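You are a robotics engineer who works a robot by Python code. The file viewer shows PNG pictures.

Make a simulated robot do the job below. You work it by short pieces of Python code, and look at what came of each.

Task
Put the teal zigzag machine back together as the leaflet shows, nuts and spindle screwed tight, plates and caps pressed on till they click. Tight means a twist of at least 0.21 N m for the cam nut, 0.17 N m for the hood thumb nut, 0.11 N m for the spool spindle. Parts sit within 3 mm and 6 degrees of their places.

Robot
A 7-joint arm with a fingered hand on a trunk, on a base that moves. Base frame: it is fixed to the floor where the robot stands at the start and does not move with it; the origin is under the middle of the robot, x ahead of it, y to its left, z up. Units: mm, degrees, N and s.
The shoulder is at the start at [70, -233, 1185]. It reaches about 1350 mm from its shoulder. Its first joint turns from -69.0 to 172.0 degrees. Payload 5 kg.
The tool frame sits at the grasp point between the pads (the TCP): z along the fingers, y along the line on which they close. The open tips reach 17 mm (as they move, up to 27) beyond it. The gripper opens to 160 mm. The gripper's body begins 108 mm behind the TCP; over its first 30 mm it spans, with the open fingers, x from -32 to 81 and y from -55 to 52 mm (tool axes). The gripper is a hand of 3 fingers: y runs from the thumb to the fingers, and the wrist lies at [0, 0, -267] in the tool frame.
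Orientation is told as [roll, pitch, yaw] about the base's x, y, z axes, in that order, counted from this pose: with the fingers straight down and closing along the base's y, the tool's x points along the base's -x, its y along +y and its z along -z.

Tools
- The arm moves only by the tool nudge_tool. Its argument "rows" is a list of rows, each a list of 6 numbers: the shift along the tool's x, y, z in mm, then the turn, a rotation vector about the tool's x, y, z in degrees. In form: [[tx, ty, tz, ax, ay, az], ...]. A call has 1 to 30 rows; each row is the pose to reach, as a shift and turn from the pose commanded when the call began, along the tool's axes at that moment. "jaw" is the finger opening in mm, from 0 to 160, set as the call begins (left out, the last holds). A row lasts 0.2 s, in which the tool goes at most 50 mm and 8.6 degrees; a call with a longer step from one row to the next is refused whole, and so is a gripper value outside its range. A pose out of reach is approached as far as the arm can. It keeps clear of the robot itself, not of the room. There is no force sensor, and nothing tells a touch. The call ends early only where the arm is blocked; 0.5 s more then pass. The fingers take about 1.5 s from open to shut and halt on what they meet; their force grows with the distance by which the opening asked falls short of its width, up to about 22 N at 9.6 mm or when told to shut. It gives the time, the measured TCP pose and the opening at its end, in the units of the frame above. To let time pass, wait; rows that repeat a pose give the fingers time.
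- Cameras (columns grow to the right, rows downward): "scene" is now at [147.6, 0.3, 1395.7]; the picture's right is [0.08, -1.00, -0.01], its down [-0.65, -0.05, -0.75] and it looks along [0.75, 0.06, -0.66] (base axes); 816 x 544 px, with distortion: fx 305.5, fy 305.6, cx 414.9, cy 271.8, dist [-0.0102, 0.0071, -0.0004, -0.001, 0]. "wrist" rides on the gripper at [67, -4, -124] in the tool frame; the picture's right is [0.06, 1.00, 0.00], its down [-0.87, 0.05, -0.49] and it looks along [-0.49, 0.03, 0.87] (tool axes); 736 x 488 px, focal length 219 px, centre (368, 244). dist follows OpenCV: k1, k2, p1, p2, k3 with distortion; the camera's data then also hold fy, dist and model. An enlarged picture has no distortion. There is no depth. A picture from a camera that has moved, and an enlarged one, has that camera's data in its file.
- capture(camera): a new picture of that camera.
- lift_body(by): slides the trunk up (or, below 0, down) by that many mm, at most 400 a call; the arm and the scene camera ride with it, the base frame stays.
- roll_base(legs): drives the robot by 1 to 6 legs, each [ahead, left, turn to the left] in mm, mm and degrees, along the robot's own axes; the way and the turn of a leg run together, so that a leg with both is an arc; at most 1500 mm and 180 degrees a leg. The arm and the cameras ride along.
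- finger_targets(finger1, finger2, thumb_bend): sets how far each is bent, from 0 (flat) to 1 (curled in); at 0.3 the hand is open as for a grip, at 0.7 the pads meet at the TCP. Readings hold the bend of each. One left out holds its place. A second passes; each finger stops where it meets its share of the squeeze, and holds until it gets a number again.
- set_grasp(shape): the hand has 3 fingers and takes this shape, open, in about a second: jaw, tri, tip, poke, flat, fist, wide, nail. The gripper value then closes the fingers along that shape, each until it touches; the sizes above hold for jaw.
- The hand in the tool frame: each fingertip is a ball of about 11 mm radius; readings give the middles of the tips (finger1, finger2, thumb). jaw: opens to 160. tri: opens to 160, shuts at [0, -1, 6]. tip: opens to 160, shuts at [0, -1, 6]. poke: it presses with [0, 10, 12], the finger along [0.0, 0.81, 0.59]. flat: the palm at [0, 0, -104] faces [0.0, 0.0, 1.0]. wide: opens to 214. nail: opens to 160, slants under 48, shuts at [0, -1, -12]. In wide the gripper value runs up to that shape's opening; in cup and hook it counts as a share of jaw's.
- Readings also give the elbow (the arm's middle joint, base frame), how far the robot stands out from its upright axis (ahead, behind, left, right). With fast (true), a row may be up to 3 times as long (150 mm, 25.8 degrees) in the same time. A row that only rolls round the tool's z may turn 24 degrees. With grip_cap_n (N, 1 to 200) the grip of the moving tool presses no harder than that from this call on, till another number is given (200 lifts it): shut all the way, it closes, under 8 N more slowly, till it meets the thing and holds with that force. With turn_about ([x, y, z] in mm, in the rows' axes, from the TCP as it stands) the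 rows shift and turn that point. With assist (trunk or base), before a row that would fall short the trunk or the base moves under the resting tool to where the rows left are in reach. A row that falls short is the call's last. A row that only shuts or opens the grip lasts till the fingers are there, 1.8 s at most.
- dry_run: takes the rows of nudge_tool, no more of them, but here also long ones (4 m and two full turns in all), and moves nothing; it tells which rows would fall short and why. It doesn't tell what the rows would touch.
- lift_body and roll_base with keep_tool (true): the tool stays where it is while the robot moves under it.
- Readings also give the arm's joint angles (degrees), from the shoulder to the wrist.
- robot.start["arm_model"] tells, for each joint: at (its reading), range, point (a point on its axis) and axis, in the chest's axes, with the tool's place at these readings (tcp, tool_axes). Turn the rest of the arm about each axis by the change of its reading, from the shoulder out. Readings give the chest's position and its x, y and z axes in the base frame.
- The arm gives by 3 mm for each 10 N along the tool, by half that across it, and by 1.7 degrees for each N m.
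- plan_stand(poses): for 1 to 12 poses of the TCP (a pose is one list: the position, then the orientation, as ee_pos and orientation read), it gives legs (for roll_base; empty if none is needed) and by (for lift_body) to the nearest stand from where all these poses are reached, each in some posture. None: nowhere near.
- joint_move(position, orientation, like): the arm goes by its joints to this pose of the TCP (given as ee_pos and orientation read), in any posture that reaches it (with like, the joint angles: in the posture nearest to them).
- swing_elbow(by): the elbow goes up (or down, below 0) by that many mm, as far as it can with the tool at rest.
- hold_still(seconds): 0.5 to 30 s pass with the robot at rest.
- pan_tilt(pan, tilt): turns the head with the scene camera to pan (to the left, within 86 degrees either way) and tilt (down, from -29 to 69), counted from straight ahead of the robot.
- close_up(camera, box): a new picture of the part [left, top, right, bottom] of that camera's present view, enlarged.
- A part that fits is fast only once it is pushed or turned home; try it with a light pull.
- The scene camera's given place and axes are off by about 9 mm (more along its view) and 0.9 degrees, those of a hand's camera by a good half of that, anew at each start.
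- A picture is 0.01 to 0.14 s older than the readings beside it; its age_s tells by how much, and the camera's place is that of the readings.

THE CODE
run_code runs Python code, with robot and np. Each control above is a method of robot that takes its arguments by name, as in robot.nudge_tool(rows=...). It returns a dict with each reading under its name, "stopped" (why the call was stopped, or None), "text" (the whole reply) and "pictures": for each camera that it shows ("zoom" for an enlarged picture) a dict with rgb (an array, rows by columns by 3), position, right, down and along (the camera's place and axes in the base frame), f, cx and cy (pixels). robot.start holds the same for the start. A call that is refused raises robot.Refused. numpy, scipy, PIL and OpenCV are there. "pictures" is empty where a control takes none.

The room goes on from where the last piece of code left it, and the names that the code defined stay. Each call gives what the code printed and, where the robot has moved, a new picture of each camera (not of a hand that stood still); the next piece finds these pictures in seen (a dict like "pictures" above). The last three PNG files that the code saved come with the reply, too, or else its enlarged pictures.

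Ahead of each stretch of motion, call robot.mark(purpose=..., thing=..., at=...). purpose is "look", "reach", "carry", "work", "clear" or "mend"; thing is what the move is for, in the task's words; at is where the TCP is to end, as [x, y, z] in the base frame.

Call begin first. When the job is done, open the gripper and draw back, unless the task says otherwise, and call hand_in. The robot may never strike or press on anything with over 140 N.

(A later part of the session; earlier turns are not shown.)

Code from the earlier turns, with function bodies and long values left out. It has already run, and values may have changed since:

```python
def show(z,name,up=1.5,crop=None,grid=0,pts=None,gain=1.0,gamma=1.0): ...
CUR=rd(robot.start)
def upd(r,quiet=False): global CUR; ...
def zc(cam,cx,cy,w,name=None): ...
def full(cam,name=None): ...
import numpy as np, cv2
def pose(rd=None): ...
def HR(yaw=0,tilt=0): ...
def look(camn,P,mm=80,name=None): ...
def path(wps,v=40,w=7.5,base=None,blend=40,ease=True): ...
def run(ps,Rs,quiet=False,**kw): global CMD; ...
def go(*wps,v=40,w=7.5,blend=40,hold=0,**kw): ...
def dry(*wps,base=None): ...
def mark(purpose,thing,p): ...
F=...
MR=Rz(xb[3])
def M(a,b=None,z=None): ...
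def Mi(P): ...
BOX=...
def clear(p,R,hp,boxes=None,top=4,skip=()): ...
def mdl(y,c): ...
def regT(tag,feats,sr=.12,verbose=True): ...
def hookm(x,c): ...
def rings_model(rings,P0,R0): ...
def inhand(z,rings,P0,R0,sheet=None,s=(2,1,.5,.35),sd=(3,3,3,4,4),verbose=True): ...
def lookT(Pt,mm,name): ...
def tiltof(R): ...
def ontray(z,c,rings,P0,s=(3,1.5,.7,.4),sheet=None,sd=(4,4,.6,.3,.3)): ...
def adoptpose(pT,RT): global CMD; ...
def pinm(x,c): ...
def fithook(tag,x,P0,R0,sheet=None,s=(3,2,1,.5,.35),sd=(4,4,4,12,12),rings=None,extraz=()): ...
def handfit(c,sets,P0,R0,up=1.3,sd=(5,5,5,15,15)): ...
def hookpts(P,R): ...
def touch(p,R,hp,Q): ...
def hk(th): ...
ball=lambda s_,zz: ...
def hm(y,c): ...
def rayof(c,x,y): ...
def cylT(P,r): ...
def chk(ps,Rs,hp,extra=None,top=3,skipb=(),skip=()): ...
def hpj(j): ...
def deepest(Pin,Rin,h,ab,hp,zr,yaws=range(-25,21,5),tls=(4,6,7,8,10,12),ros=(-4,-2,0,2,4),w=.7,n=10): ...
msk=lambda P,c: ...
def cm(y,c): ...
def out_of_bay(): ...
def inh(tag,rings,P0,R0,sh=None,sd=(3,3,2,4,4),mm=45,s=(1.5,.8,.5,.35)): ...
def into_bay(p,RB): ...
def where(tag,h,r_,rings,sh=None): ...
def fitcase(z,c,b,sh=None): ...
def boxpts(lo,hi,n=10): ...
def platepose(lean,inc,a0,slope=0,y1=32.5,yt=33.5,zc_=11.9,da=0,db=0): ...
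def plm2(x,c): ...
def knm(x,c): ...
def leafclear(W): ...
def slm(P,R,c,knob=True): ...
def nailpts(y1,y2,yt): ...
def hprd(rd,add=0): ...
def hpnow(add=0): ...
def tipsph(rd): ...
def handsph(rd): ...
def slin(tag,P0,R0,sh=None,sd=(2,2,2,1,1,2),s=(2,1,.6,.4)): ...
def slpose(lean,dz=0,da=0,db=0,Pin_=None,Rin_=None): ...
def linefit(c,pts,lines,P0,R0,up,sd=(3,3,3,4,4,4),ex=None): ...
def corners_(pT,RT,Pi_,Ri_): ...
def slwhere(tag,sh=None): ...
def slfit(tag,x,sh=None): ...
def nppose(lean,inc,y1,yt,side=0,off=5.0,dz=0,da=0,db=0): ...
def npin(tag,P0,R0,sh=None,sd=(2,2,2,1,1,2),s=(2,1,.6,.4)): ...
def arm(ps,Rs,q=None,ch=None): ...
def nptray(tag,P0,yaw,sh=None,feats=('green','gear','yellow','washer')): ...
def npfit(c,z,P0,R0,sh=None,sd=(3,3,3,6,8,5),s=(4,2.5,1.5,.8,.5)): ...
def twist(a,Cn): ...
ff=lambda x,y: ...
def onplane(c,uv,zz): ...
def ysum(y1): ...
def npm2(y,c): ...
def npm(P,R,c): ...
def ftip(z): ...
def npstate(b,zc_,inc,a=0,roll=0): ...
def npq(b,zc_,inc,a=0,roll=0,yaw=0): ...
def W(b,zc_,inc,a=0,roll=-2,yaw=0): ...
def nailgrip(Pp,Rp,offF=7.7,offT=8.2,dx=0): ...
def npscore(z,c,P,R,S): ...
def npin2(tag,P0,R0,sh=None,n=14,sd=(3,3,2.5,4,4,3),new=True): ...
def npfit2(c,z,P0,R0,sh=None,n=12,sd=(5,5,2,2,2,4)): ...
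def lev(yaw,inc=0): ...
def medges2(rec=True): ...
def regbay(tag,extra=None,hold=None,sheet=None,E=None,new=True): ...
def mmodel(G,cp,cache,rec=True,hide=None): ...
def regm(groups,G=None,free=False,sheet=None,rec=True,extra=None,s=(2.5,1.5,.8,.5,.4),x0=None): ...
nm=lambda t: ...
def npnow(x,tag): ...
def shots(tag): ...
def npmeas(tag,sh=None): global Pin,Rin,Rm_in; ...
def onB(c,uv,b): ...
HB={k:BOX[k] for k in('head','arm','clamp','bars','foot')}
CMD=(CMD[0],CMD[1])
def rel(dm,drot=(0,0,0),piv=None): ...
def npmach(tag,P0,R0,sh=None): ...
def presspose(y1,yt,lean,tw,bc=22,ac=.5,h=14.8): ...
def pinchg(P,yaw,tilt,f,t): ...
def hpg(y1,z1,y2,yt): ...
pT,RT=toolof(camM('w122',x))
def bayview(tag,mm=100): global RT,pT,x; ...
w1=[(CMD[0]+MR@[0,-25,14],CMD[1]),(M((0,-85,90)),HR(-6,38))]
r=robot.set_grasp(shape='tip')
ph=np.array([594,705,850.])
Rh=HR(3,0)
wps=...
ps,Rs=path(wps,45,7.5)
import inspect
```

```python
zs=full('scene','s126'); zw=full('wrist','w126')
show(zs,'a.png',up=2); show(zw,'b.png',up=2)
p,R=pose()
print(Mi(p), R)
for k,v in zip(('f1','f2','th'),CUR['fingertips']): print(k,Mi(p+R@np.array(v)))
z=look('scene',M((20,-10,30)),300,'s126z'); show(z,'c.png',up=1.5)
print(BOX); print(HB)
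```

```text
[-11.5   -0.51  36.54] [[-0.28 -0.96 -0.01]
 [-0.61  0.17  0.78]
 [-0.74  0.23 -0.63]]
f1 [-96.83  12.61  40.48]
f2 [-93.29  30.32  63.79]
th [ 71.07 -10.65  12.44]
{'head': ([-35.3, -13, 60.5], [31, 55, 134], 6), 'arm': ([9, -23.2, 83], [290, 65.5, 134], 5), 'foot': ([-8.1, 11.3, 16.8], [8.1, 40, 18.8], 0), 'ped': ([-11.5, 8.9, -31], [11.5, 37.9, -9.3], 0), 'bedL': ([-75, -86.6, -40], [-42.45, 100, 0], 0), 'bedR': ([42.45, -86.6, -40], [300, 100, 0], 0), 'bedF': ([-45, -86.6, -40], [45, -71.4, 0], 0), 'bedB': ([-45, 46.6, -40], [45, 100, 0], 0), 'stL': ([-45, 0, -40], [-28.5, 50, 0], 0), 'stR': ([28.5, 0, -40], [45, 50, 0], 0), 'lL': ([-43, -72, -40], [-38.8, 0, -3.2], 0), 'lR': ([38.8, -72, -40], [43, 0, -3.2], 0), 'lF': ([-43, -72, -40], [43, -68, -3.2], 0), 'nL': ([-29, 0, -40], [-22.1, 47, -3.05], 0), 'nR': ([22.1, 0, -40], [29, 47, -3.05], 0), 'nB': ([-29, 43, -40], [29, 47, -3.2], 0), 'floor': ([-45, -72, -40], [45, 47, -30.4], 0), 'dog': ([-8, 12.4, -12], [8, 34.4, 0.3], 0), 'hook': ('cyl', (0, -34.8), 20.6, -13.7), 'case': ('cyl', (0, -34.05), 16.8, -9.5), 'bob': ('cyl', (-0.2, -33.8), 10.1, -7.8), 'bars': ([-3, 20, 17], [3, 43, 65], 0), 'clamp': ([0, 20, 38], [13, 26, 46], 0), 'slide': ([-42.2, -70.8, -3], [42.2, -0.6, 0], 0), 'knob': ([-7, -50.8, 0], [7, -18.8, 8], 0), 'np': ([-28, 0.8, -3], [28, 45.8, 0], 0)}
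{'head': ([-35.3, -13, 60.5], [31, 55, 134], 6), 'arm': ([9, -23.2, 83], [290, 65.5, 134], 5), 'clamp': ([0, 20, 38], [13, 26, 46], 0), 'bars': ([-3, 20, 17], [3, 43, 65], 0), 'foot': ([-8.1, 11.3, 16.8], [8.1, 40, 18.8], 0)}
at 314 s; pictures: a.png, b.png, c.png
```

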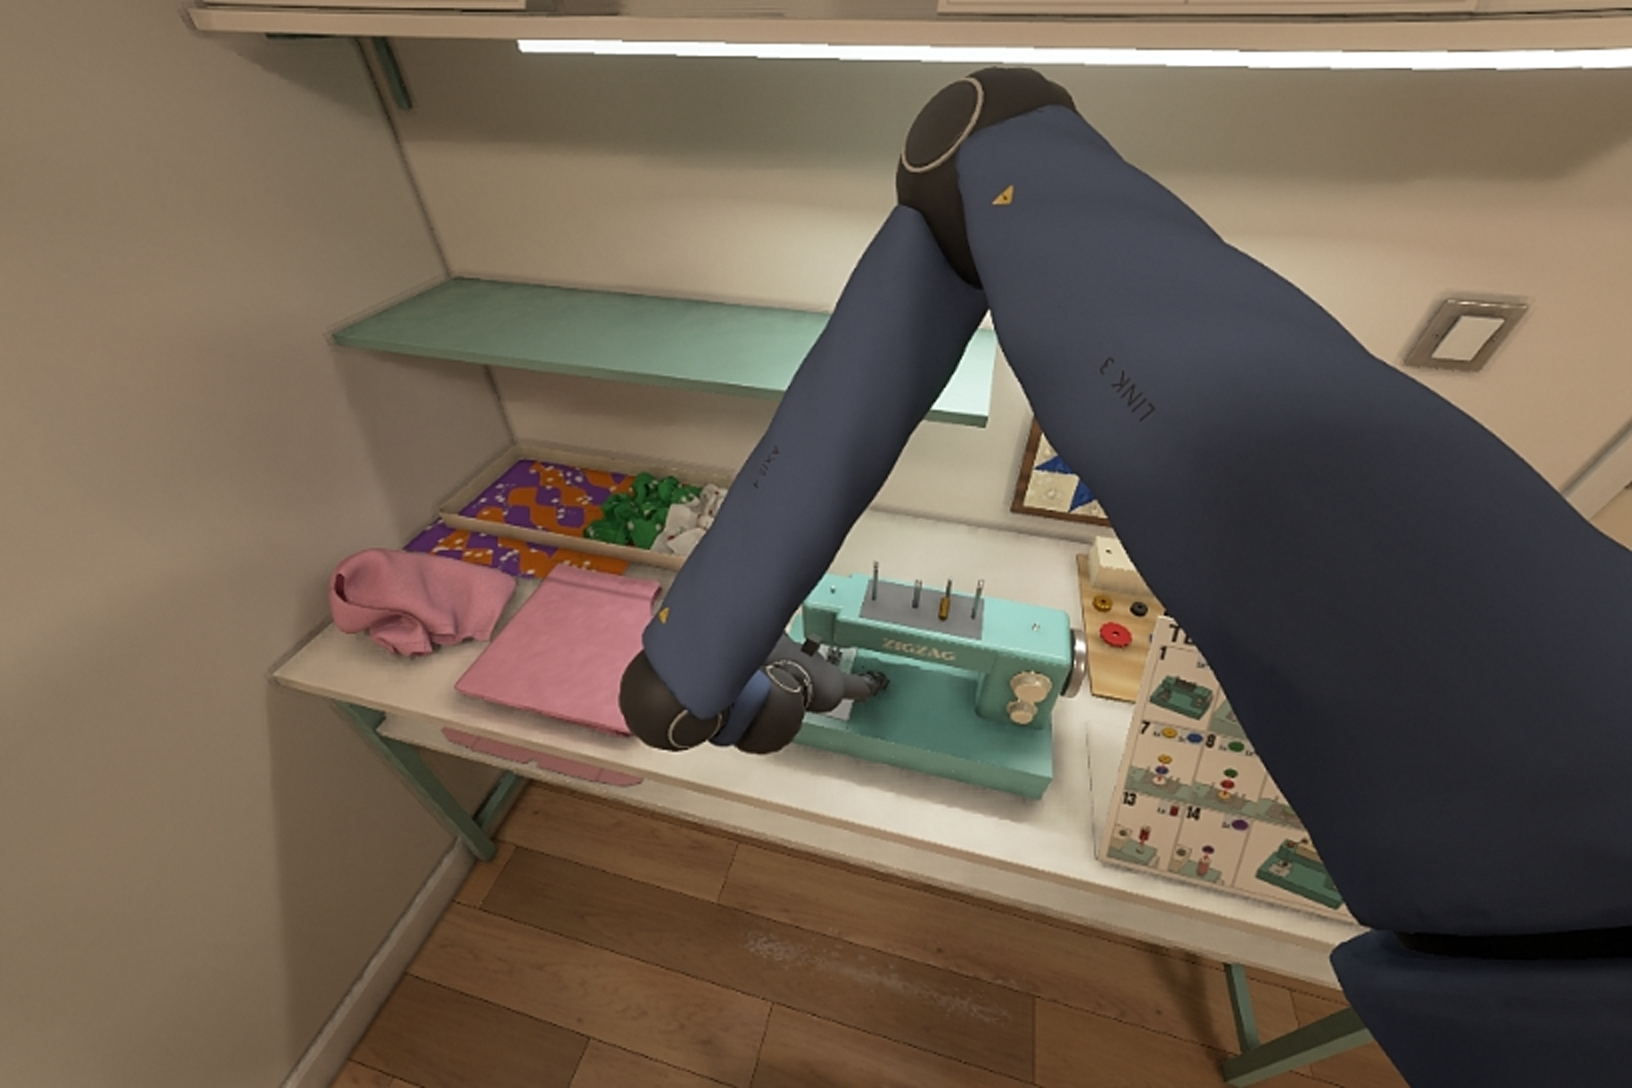

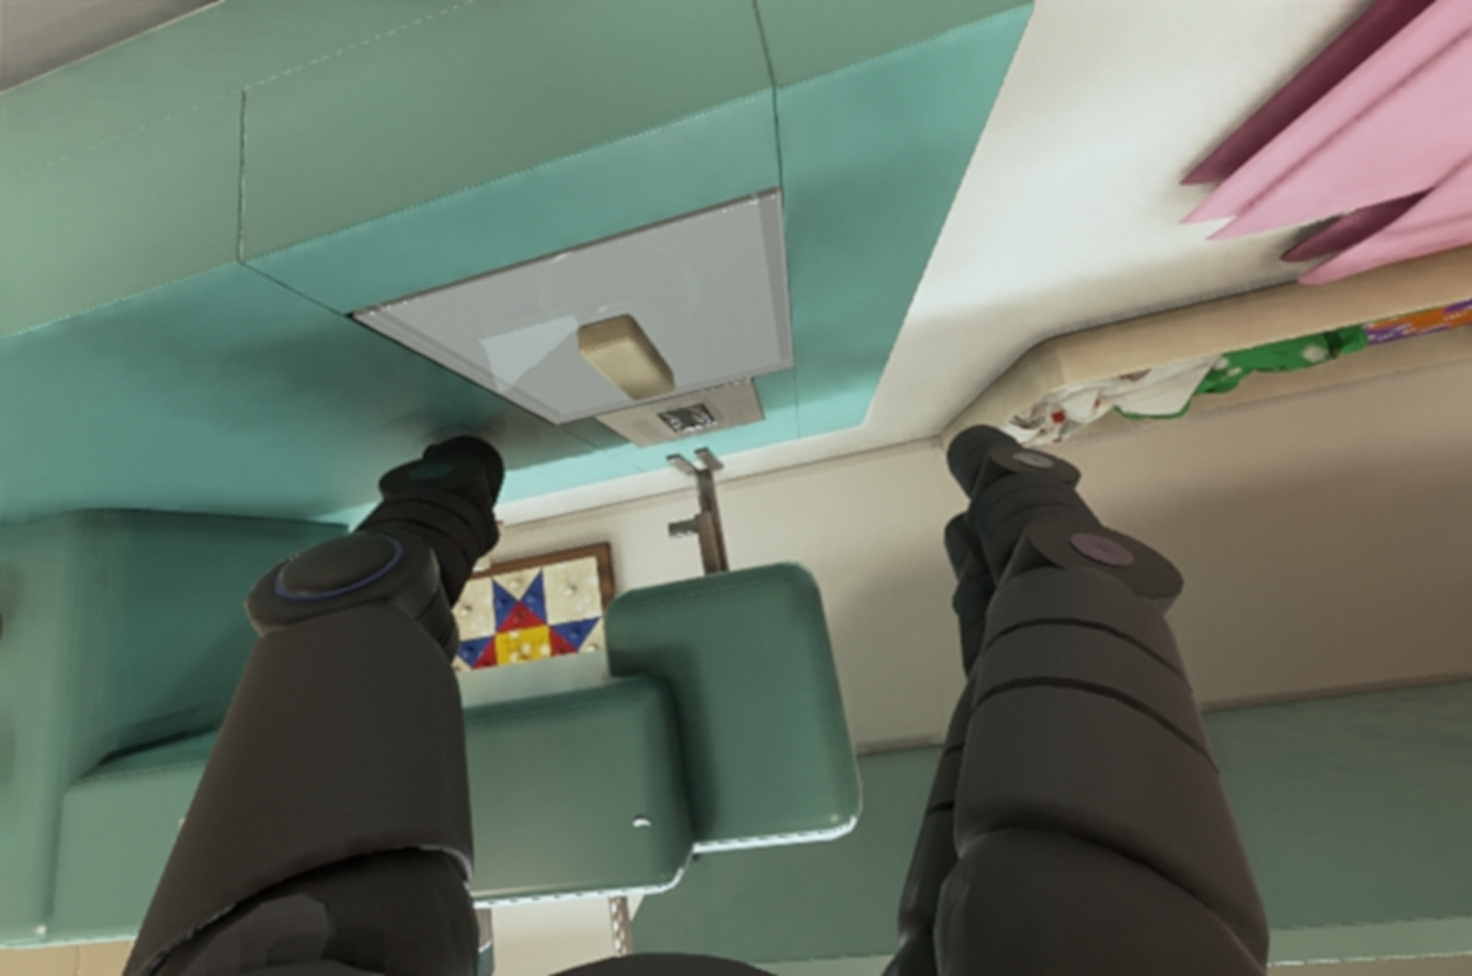

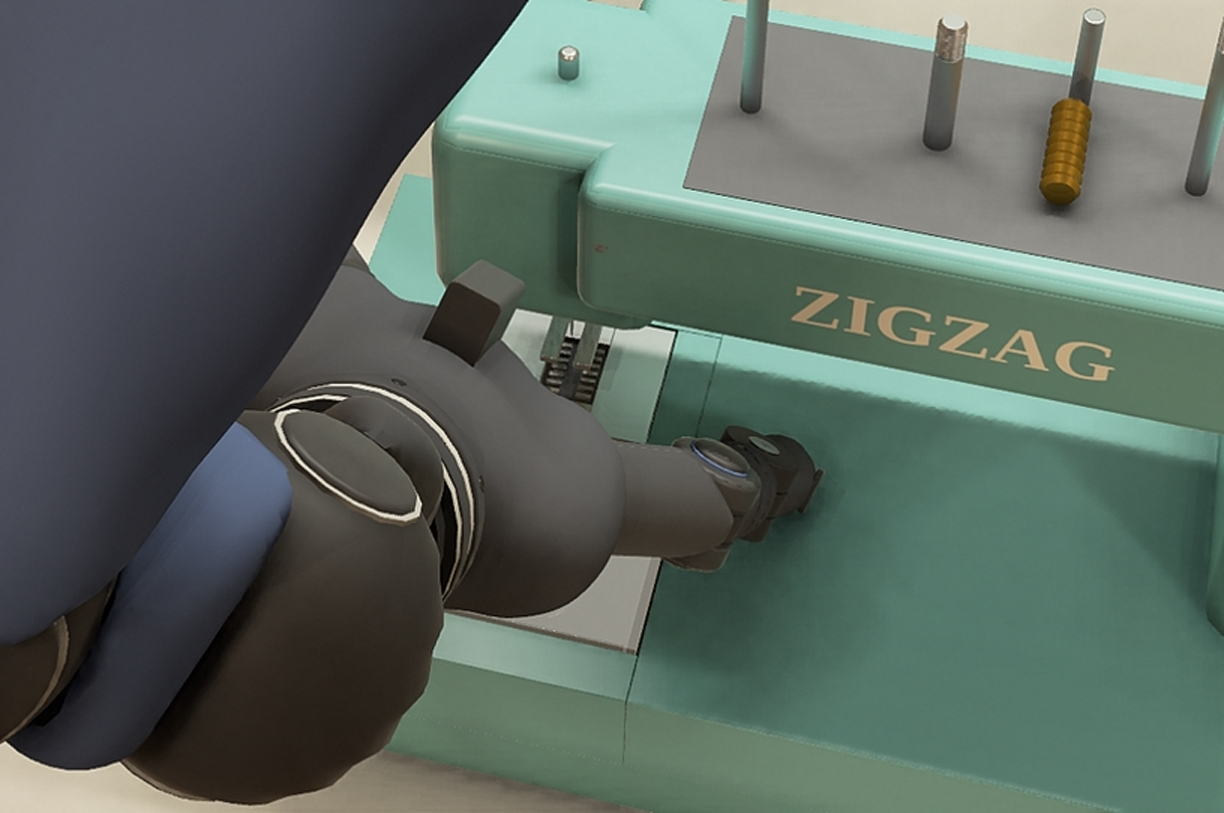

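```python
adoptpose(*pose())
print(CMD)
r=robot.dry_run(rows=[[0,0,0,0,0,0]]); print(r['text'])
wps=[(M((-5,-35,65)),HR(-3,36)),(M((20,-85,180)),HR(-3,22)),(M((100,-45,245)),HR(0,10)),([290,610,1065],HR(3,3)),([500,680,990],HR(3,0)),([594,705,850],HR(3,0))]
print(dry(*wps))
ps,Rs=path(wps)
print(len(ps))
print(chk(ps,Rs,hpnow(),top=5))
print(chk(ps,Rs,hpj(75),top=5))
print(arm(ps,Rs))
```

```text
.37,  296.59, 1381.63],
       [  33.29,  325.18, 1291.79],
       [  33.78,  340.08, 1238.85]])), (array([ 123.56,   22.48, -112.78,  129.39,  -68.27,    7.71,  114.19]), np.float64(2.574823167873364e-13), np.float64(14.612937440643407), array([[ 264.33,  -87.35, 1292.2 ],
       [ 351.02,  -72.24, 1292.6 ],
       [ 391.76,   66.63, 1378.76],
       [ 451.94,  404.04, 1574.97],
       [  68.18,  330.64, 1405.59],
       [  63.25,  360.63, 1316.34],
       [  63.39,  371.57, 1262.44]])), (array([ 124.25,   26.73, -113.89,  127.82,  -68.35,   10.48,  107.81]), np.float64(2.907178616790729e-13), np.float64(15.65468379038657), array([[ 264.33,  -87.35, 1292.2 ],
       [ 351.02,  -72.24, 1292.6 ],
       [ 403.87,   63.31, 1377.46],
       [ 493.25,  395.43, 1571.57],
       [  98.04,  360.21, 1416.9 ],
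       [  92.67,  391.43, 1328.1 ],
       [  92.68,  400.36, 1273.83]])), (array([ 124.45,   30.23, -115.62,  126.01,  -68.58,   11.35,  101.91]), np.float64(4.191966690055169e-13), np.float64(15.419381321410981), array([[ 264.33,  -87.35, 1292.2 ],
       [ 351.02,  -72.24, 1292.6 ],
       [ 413.53,   60.59, 1375.16],
       [ 526.51,  388.52, 1564.02],
       [ 126.24,  389.72, 1418.65],
       [ 122.09,  421.23, 1329.88],
       [ 122.06,  429.25, 1275.47]])), (array([ 124.58,   33.34, -117.39,  123.73,  -68.87,   12.25,   95.93]), np.float64(5.192796051004215e-13), np.float64(15.126349435082915), array([[ 264.33,  -87.35, 1292.2 ],
       [ 351.02,  -72.24, 1292.6 ],
       [ 421.91,   57.84, 1372.74],
       [ 555.54,  381.21, 1555.88],
       [ 154.14,  419.95, 1419.06],
       [ 151.54,  451.66, 1330.31],
       [ 151.47,  458.78, 1275.77]])), (array([ 124.73,   36.04, -119.13,  121.04,  -69.25,   13.28,   89.96]), np.float64(1.6828785438389185e-13), np.float64(14.753272459226707), array([[ 264.33,  -87.35, 1292.2 ],
       [ 351.02,  -72.24, 1292.6 ],
       [ 429.02,   55.1 , 1370.51],
       [ 580.31,  373.67, 1548.24],
       [ 181.7 ,  450.12, 1419.36],
       [ 180.96,  482.1 , 1330.66],
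       [ 180.86,  488.32, 1276.01]])), (array([ 124.87,   38.31, -120.82,  117.98,  -69.68,   14.43,   84.03]), np.float64(2.0877200479551288e-13), np.float64(14.315032648500463), array([[ 264.33,  -87.35, 1292.2 ],
       [ 351.02,  -72.24, 1292.6 ],
       [ 434.86,   52.57, 1368.51],
       [ 600.8 ,  366.55, 1541.27],
       [ 208.9 ,  480.31, 1419.53],
       [ 210.35,  512.55, 1330.95],
       [ 210.23,  517.86, 1276.2 ]])), (array([ 124.98,   40.13, -122.47,  114.54,  -70.17,   15.7 ,   78.17]), np.float64(1.8830749156790645e-13), np.float64(13.827516141047667), array([[ 264.33,  -87.35, 1292.2 ],
       [ 351.02,  -72.24, 1292.6 ],
       [ 439.47,   50.4 , 1366.79],
       [ 617.1 ,  360.39, 1535.09],
       [ 235.72,  510.57, 1419.59],
       [ 239.71,  543.01, 1331.16],
       [ 239.57,  547.41, 1276.33]])), (array([ 125.02,   41.56, -124.1 ,  110.81,  -70.68,   17.03,   72.4 ]), np.float64(7.653188549680341e-13), np.float64(13.32070633810055), array([[ 264.33,  -87.35, 1292.2 ],
       [ 351.02,  -72.24, 1292.6 ],
       [ 443.  ,   48.68, 1365.31],
       [ 629.69,  355.5 , 1529.54],
       [ 262.37,  540.53, 1419.13],
       [ 269.23,  572.99, 1330.88],
       [ 269.09,  576.49, 1275.99]])), (array([ 124.9 ,   43.06, -125.79,  107.67,  -71.02,   17.87,   67.24]), np.float64(2.1715010499630532e-13), np.float64(12.982220589072881), array([[ 264.33,  -87.35, 1292.2 ],
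       [ 351.02,  -72.24, 1292.6 ],
       [ 446.61,   46.99, 1363.42],
       [ 642.63,  350.68, 1522.53],
       [ 291.28,  565.6 , 1414.32],
       [ 300.84,  597.29, 1326.04],
       [ 300.69,  599.98, 1271.1 ]])), (array([ 124.67,   44.93, -127.52,  105.47,  -71.06,   17.84,   62.99]), np.float64(4.920056335407003e-13), np.float64(12.936006011118437), array([[ 264.33,  -87.35, 1292.2 ],
       [ 351.02,  -72.24, 1292.6 ],
       [ 451.02,   44.85, 1360.85],
       [ 658.38,  344.44, 1513.22],
       [ 323.38,  583.7 , 1404.26],
       [ 334.95,  613.79, 1315.66],
       [ 334.82,  616.  , 1260.7 ]])), (array([ 124.34,   46.81, -129.25,  103.32,  -70.99,   17.73,   58.86]), np.float64(3.3041828812546884e-13), np.float64(13.005750709756583), array([[ 264.33,  -87.35, 1292.2 ],
       [ 351.02,  -72.24, 1292.6 ],
       [ 455.31,   42.67, 1358.09],
       [ 673.72,  337.96, 1503.22],
       [ 356.66,  599.64, 1392.11],
       [ 370.06,  627.87, 1303.16],
       [ 369.96,  629.6 , 1248.18]])), (array([ 123.95,   48.44, -130.93,  100.84,  -70.87,   17.77,   54.67]), np.float64(5.051664899447184e-13), np.float64(13.126463840446078), array([[ 264.33,  -87.35, 1292.2 ],
       [ 351.02,  -72.24, 1292.6 ],
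       [ 458.93,   40.77, 1355.48],
       [ 686.8 ,  332.24, 1493.63],
       [ 389.89,  615.51, 1379.84],
       [ 405.17,  641.95, 1290.64],
       [ 405.09,  643.2 , 1235.65]])), (array([ 123.47,   49.81, -132.55,   98.01,  -70.69,   17.98,   50.46]), np.float64(5.058611996009678e-13), np.float64(13.311580264883304), array([[ 264.33,  -87.35, 1292.2 ],
       [ 351.02,  -72.24, 1292.6 ],
       [ 461.89,   39.23, 1353.02],
       [ 697.59,  327.56, 1484.46],
       [ 423.01,  631.3 , 1367.43],
       [ 440.28,  656.03, 1278.1 ],
       [ 440.22,  656.8 , 1223.11]])), (array([ 122.8 ,   50.9 , -134.09,   94.91,  -70.37,   18.35,   46.32]), np.float64(2.240816488630863e-13), np.float64(12.910892523033368), array([[ 264.33,  -87.35, 1292.2 ],
       [ 351.02,  -72.24, 1292.6 ],
       [ 464.16,   38.22, 1350.63],
       [ 705.96,  324.46, 1475.39],
       [ 455.49,  646.79, 1354.07],
       [ 474.82,  669.86, 1264.72],
       [ 474.78,  670.15, 1209.72]])), (array([ 121.47,   51.73, -135.42,   92.15,  -69.35,   18.31,   43.02]), np.float64(2.2399892886977301e-13), np.float64(11.577541251527265), array([[ 264.33,  -87.35, 1292.2 ],
       [ 351.02,  -72.24, 1292.6 ],
       [ 465.74,   38.17, 1347.55],
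       [ 711.94,  324.26, 1463.74],
       [ 483.79,  659.45, 1333.58],
       [ 504.37,  680.78, 1244.07],
       [ 504.35,  680.73, 1189.07]])), (array([ 119.44,   52.48, -136.48,   90.03,  -67.41,   17.6 ,   40.76]), np.float64(2.4587645005469497e-13), np.float64(10.521276784471382), array([[ 264.33,  -87.35, 1292.2 ],
       [ 351.02,  -72.24, 1292.6 ],
       [ 467.03,   38.75, 1343.52],
       [ 716.87,  325.95, 1448.67],
       [ 507.51,  667.74, 1304.79],
       [ 528.12,  687.47, 1214.93],
       [ 528.09,  687.42, 1159.93]])), (array([ 117.02,   53.  , -137.38,   87.84,  -65.15,   16.98,   38.79]), np.float64(4.4619107235235334e-13), np.float64(9.61648665279526), array([[ 264.33,  -87.35, 1292.2 ],
       [ 351.02,  -72.24, 1292.6 ],
       [ 467.79,   39.86, 1339.16],
       [ 719.96,  329.14, 1432.38],
       [ 529.19,  674.86, 1272.89],
       [ 549.74,  693.21, 1182.73],
       [ 549.71,  693.17, 1127.72]])), (array([ 114.43,   53.31, -138.19,   85.33,  -62.78,   16.69,   36.81]), np.float64(8.50959924702874e-13), np.float64(8.814288724002722), array([[ 264.33,  -87.35, 1292.2 ],
       [ 351.02,  -72.25, 1292.6 ],
       [ 468.11,   41.26, 1334.75],
       [ 721.53,  333.09, 1415.87],
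       [ 550.55,  681.62, 1240.83],
       [ 571.36,  698.96, 1150.53],
       [ 571.33,  698.92, 1095.52]])), (array([ 112.38,   53.39, -138.72,   83.23,  -60.94,   16.69,   35.35]), np.float64(5.320294531264803e-13), np.float64(8.282669358844856), array([[ 264.33,  -87.35, 1292.2 ],
       [ 351.02,  -72.25, 1292.6 ],
       [ 468.06,   42.51, 1331.36],
       [ 721.68,  336.58, 1403.21],
       [ 566.33,  686.47, 1216.68],
       [ 587.58,  703.28, 1126.37],
       [ 587.55,  703.23, 1071.37]])), (array([ 111.53,   53.39, -138.91,   82.34,  -60.19,   16.75,   34.78]), np.float64(4.3962468753686424e-13), np.float64(8.086836365249894), array([[ 264.33,  -87.35, 1292.2 ],
       [ 351.02,  -72.25, 1292.6 ],
       [ 467.97,   43.06, 1329.97],
       [ 721.5 ,  338.11, 1398.06],
       [ 572.58,  688.35, 1206.99],
       [ 594.06,  705.  , 1116.71],
       [ 594.03,  704.95, 1061.71]]))]
at 314 s; pictures: scene, wrist
```

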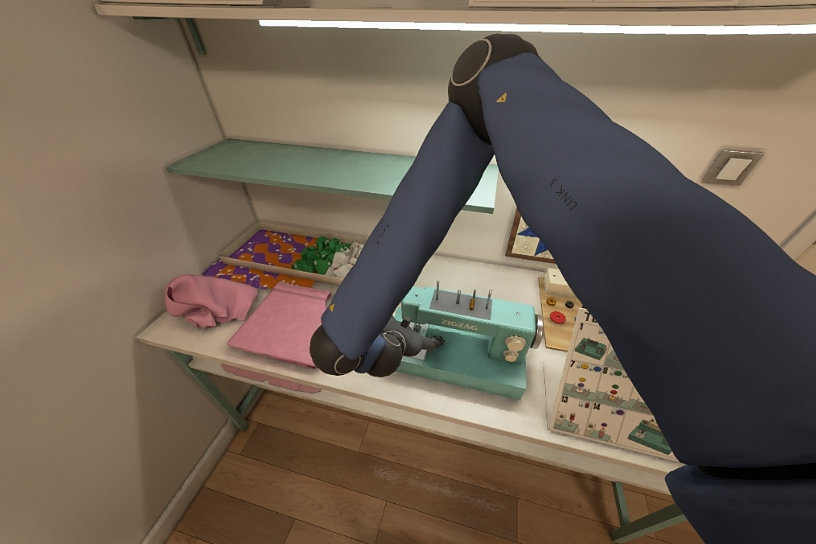

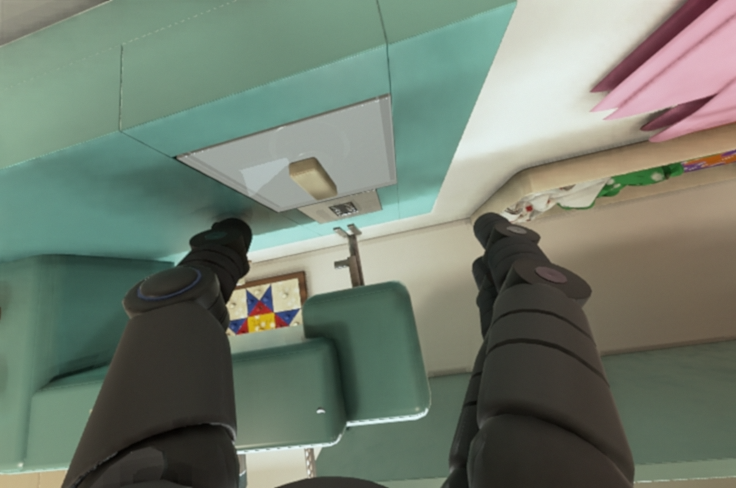

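```python
print(CMD[0], pose()[0], CUR['time_s'], CUR['joint angles'])
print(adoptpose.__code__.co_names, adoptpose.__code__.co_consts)
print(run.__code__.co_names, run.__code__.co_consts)
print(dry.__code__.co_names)
r=robot.dry_run(rows=[[0,0,0,0,0,0]]); print(r['text'])
print(dry(*wps))
ps,Rs=path(wps)
print(len(ps))
print(chk(ps,Rs,hpnow(),top=5))
print(chk(ps,Rs,hpj(75),top=5))
A=arm(ps,Rs)
for a in A[:8]: print(np.round(a[0]), round(float(a[1]),2))
print(min(leafclear(a[3]) for a in A))
```

```text
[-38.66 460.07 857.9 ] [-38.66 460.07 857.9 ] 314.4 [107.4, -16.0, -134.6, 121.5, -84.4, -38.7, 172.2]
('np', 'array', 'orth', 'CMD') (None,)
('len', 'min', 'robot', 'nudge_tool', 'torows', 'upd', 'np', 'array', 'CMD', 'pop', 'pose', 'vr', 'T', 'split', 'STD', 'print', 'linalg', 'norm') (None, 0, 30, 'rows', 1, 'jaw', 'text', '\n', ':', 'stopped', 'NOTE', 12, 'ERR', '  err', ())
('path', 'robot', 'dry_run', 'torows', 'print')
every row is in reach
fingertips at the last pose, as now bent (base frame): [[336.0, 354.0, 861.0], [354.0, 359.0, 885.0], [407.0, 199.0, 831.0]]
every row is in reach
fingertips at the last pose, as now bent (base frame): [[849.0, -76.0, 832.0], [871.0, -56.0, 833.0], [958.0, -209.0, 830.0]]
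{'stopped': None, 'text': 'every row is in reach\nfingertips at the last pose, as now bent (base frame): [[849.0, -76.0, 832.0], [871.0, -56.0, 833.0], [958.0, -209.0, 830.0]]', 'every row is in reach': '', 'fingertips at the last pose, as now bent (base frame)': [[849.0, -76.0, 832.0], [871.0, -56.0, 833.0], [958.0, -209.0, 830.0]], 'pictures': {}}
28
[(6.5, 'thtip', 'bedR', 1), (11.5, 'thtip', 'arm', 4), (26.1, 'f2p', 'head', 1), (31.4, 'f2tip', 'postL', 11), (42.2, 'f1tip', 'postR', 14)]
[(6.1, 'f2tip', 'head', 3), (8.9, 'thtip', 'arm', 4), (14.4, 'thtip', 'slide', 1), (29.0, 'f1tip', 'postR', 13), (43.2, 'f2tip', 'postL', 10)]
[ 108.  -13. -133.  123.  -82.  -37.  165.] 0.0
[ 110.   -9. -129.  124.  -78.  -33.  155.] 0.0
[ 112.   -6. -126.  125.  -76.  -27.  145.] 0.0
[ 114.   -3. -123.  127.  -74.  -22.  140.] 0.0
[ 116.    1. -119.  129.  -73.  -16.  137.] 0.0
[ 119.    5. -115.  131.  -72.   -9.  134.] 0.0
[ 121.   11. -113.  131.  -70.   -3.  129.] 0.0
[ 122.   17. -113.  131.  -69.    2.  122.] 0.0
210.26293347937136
at 314 s; pictures: scene, wrist
```

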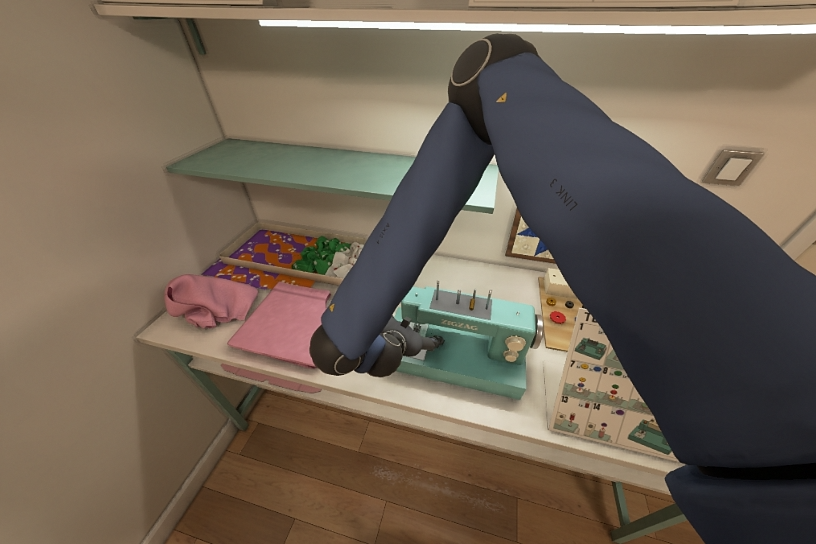

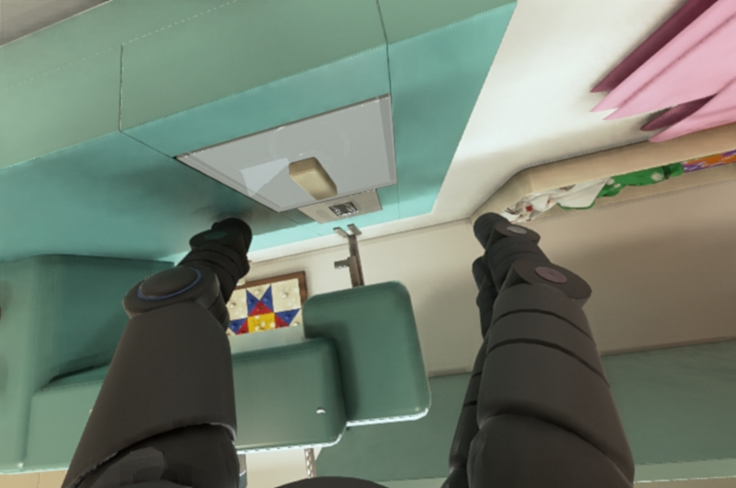

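```python
wps=[(M((-5,-58,62)),HR(-3,37)),(M((20,-100,170)),HR(-3,22)),(M((100,-55,250)),HR(0,10)),([290,610,1070],HR(3,3)),([500,680,990],HR(3,0)),([594,705,850],HR(3,0))]
d=dry(*wps)
ps,Rs=path(wps)
print(chk(ps,Rs,hpnow(),top=3)); print(chk(ps,Rs,hpj(80),top=3))
if 'every row is in reach' in d['text']:
    mark('reach','white gear',[594,705,850])
    r=go(*wps,jaw=80)
    print(CUR['joint angles'],pose()[0],CUR['gripper_width'])
    zw=full('wrist','w127'); show(zw,'a.png',up=2)
    z=look('scene',M((110,10,120)),380,'s127z'); show(z,'b.png',up=1.5)
```

```text
every row is in reach
fingertips at the last pose, as now bent (base frame): [[849.0, -76.0, 832.0], [871.0, -56.0, 833.0], [958.0, -209.0, 830.0]]
[(6.4, 'thtip', 'bedR', 1), (27.6, 'f2p', 'head', 1), (28.1, 'thm', 'arm', 1)]
[(10.3, 'f2tip', 'head', 2), (13.7, 'thtip', 'slide', 1), (20.5, 'thd', 'bedR', 1)]
t 321.0 stop None T [596.13 702.96 839.3 ] ori [0.8, -0.2, 34.6] w 80.1 tips [[15.2, 49.6, 5.6], [-14.9, 50.0, 5.7], [-0.1, -51.7, 4.2]] q [103.3, 57.8, -123.4, 82.5, -68.4, 10.1, 31.5] elb [ 751.8   322.96 1349.8 ]
  err [  2.13  -2.04 -10.7 ] [0.16 0.81 0.  ]
[103.3, 57.8, -123.4, 82.5, -68.4, 10.1, 31.5] [596.13 702.96 839.3 ] 80.1
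at 321 s; pictures: scene, wrist, a.png, b.png
```

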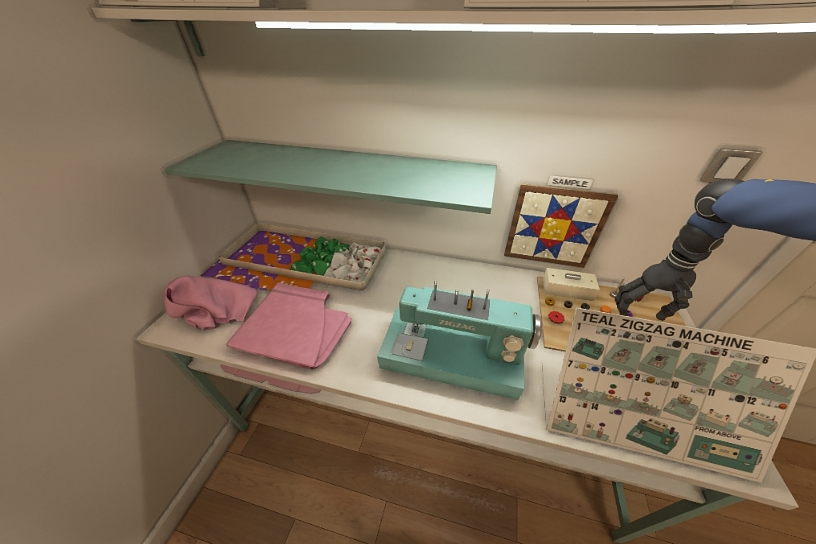

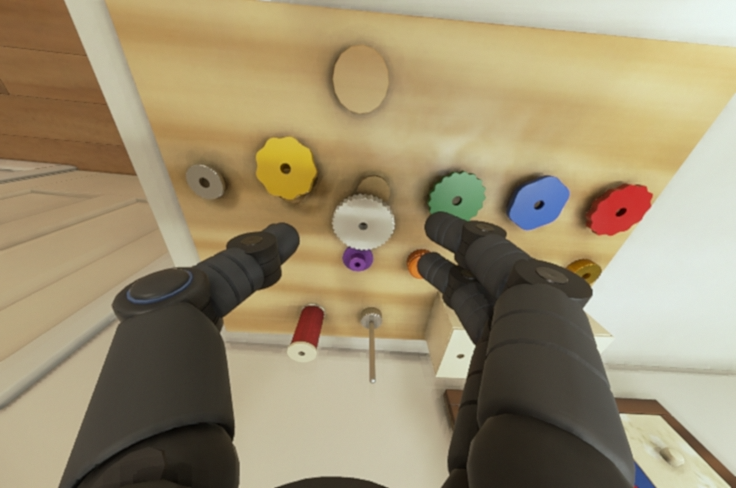

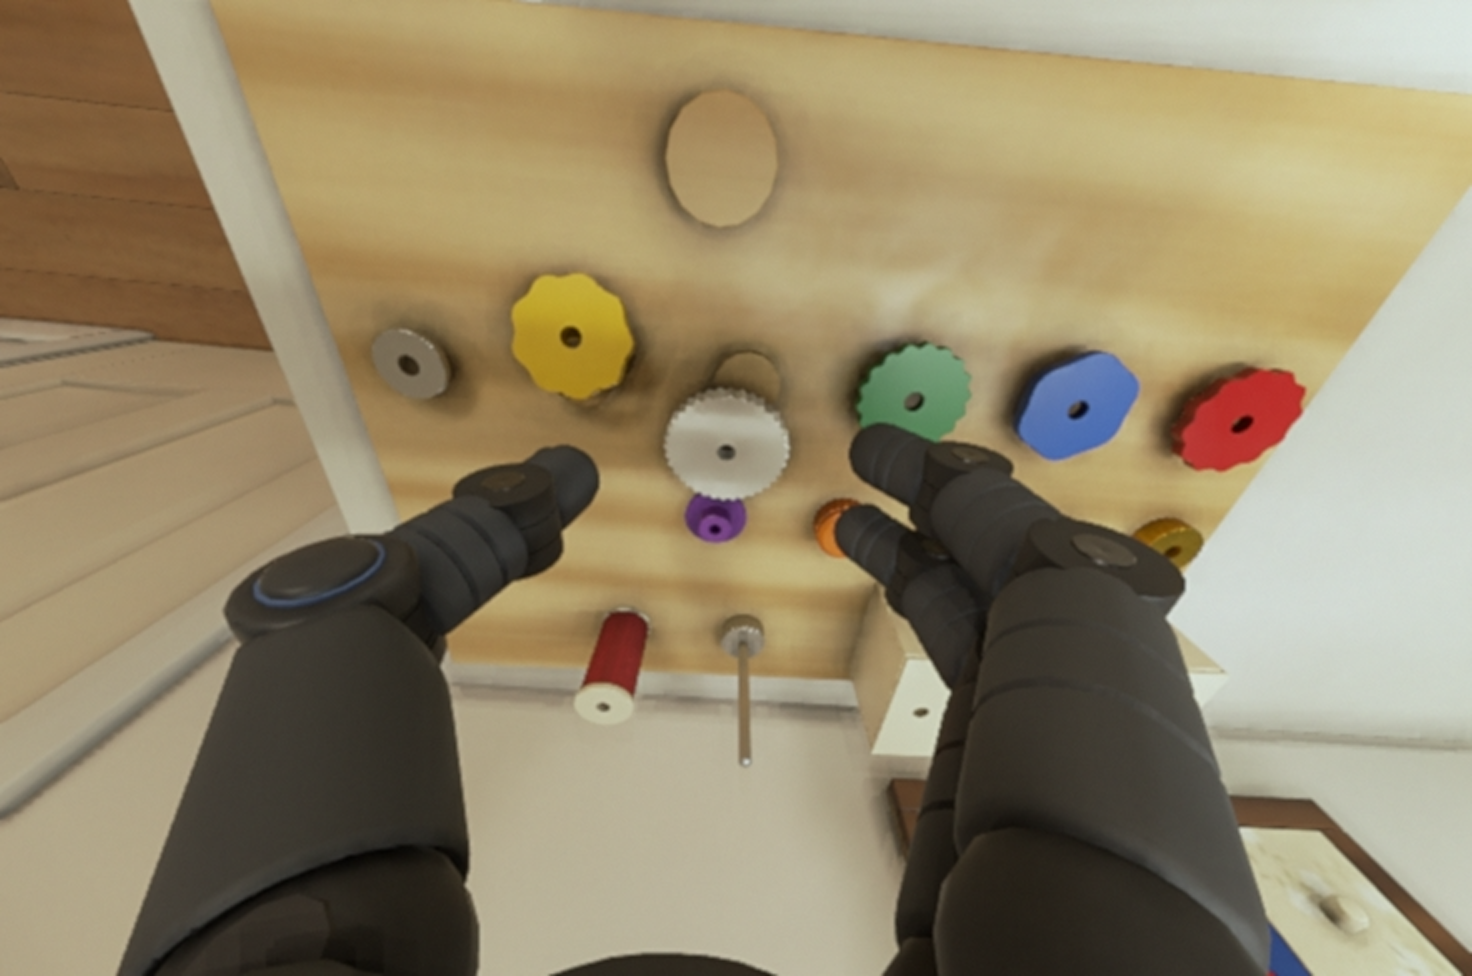

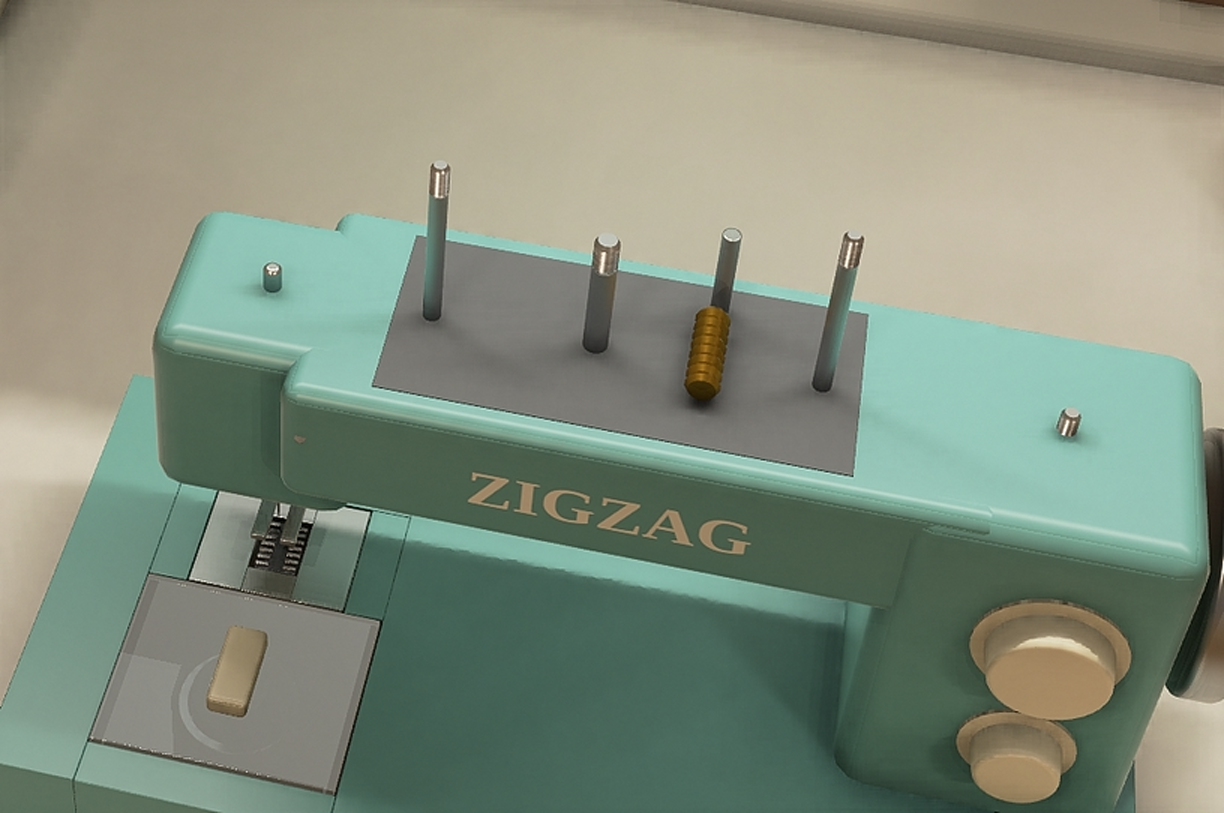

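```python
adoptpose(*pose())
z=zc('scene',690,385,260,'s127l'); show(z,'a.png',up=2.2)
z=zc('scene',620,400,140,'s127l2'); show(z,'b.png',up=2)
z=zc('scene',730,410,150,'s127l3'); show(z,'c.png',up=2)
print(F)
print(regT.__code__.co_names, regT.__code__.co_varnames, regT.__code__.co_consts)
```

```text
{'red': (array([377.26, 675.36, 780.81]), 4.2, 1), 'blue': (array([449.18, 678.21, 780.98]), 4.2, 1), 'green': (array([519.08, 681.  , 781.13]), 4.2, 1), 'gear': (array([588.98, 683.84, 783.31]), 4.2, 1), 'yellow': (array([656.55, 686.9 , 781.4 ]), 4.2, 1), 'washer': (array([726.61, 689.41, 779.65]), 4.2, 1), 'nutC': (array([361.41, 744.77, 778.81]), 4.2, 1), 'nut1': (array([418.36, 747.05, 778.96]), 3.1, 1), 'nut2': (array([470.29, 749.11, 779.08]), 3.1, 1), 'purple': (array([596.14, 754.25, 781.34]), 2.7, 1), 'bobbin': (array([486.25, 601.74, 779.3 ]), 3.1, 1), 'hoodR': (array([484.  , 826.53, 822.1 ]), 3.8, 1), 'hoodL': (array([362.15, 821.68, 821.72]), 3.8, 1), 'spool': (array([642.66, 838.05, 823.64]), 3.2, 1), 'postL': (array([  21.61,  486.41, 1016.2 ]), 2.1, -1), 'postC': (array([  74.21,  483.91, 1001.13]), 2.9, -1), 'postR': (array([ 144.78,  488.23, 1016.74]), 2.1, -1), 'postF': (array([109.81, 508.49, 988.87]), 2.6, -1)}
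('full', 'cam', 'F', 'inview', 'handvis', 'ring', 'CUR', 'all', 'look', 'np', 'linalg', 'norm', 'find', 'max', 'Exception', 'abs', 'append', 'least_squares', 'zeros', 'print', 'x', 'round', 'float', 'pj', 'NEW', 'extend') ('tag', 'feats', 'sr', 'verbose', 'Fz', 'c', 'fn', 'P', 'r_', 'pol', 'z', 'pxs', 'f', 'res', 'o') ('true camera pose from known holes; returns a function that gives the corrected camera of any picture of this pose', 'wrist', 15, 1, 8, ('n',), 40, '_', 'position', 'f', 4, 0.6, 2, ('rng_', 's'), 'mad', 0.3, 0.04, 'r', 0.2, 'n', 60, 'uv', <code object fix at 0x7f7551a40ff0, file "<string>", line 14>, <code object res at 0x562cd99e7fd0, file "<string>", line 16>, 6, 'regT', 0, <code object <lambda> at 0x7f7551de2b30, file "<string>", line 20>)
at 321 s; pictures: a.png, b.png, c.png
```

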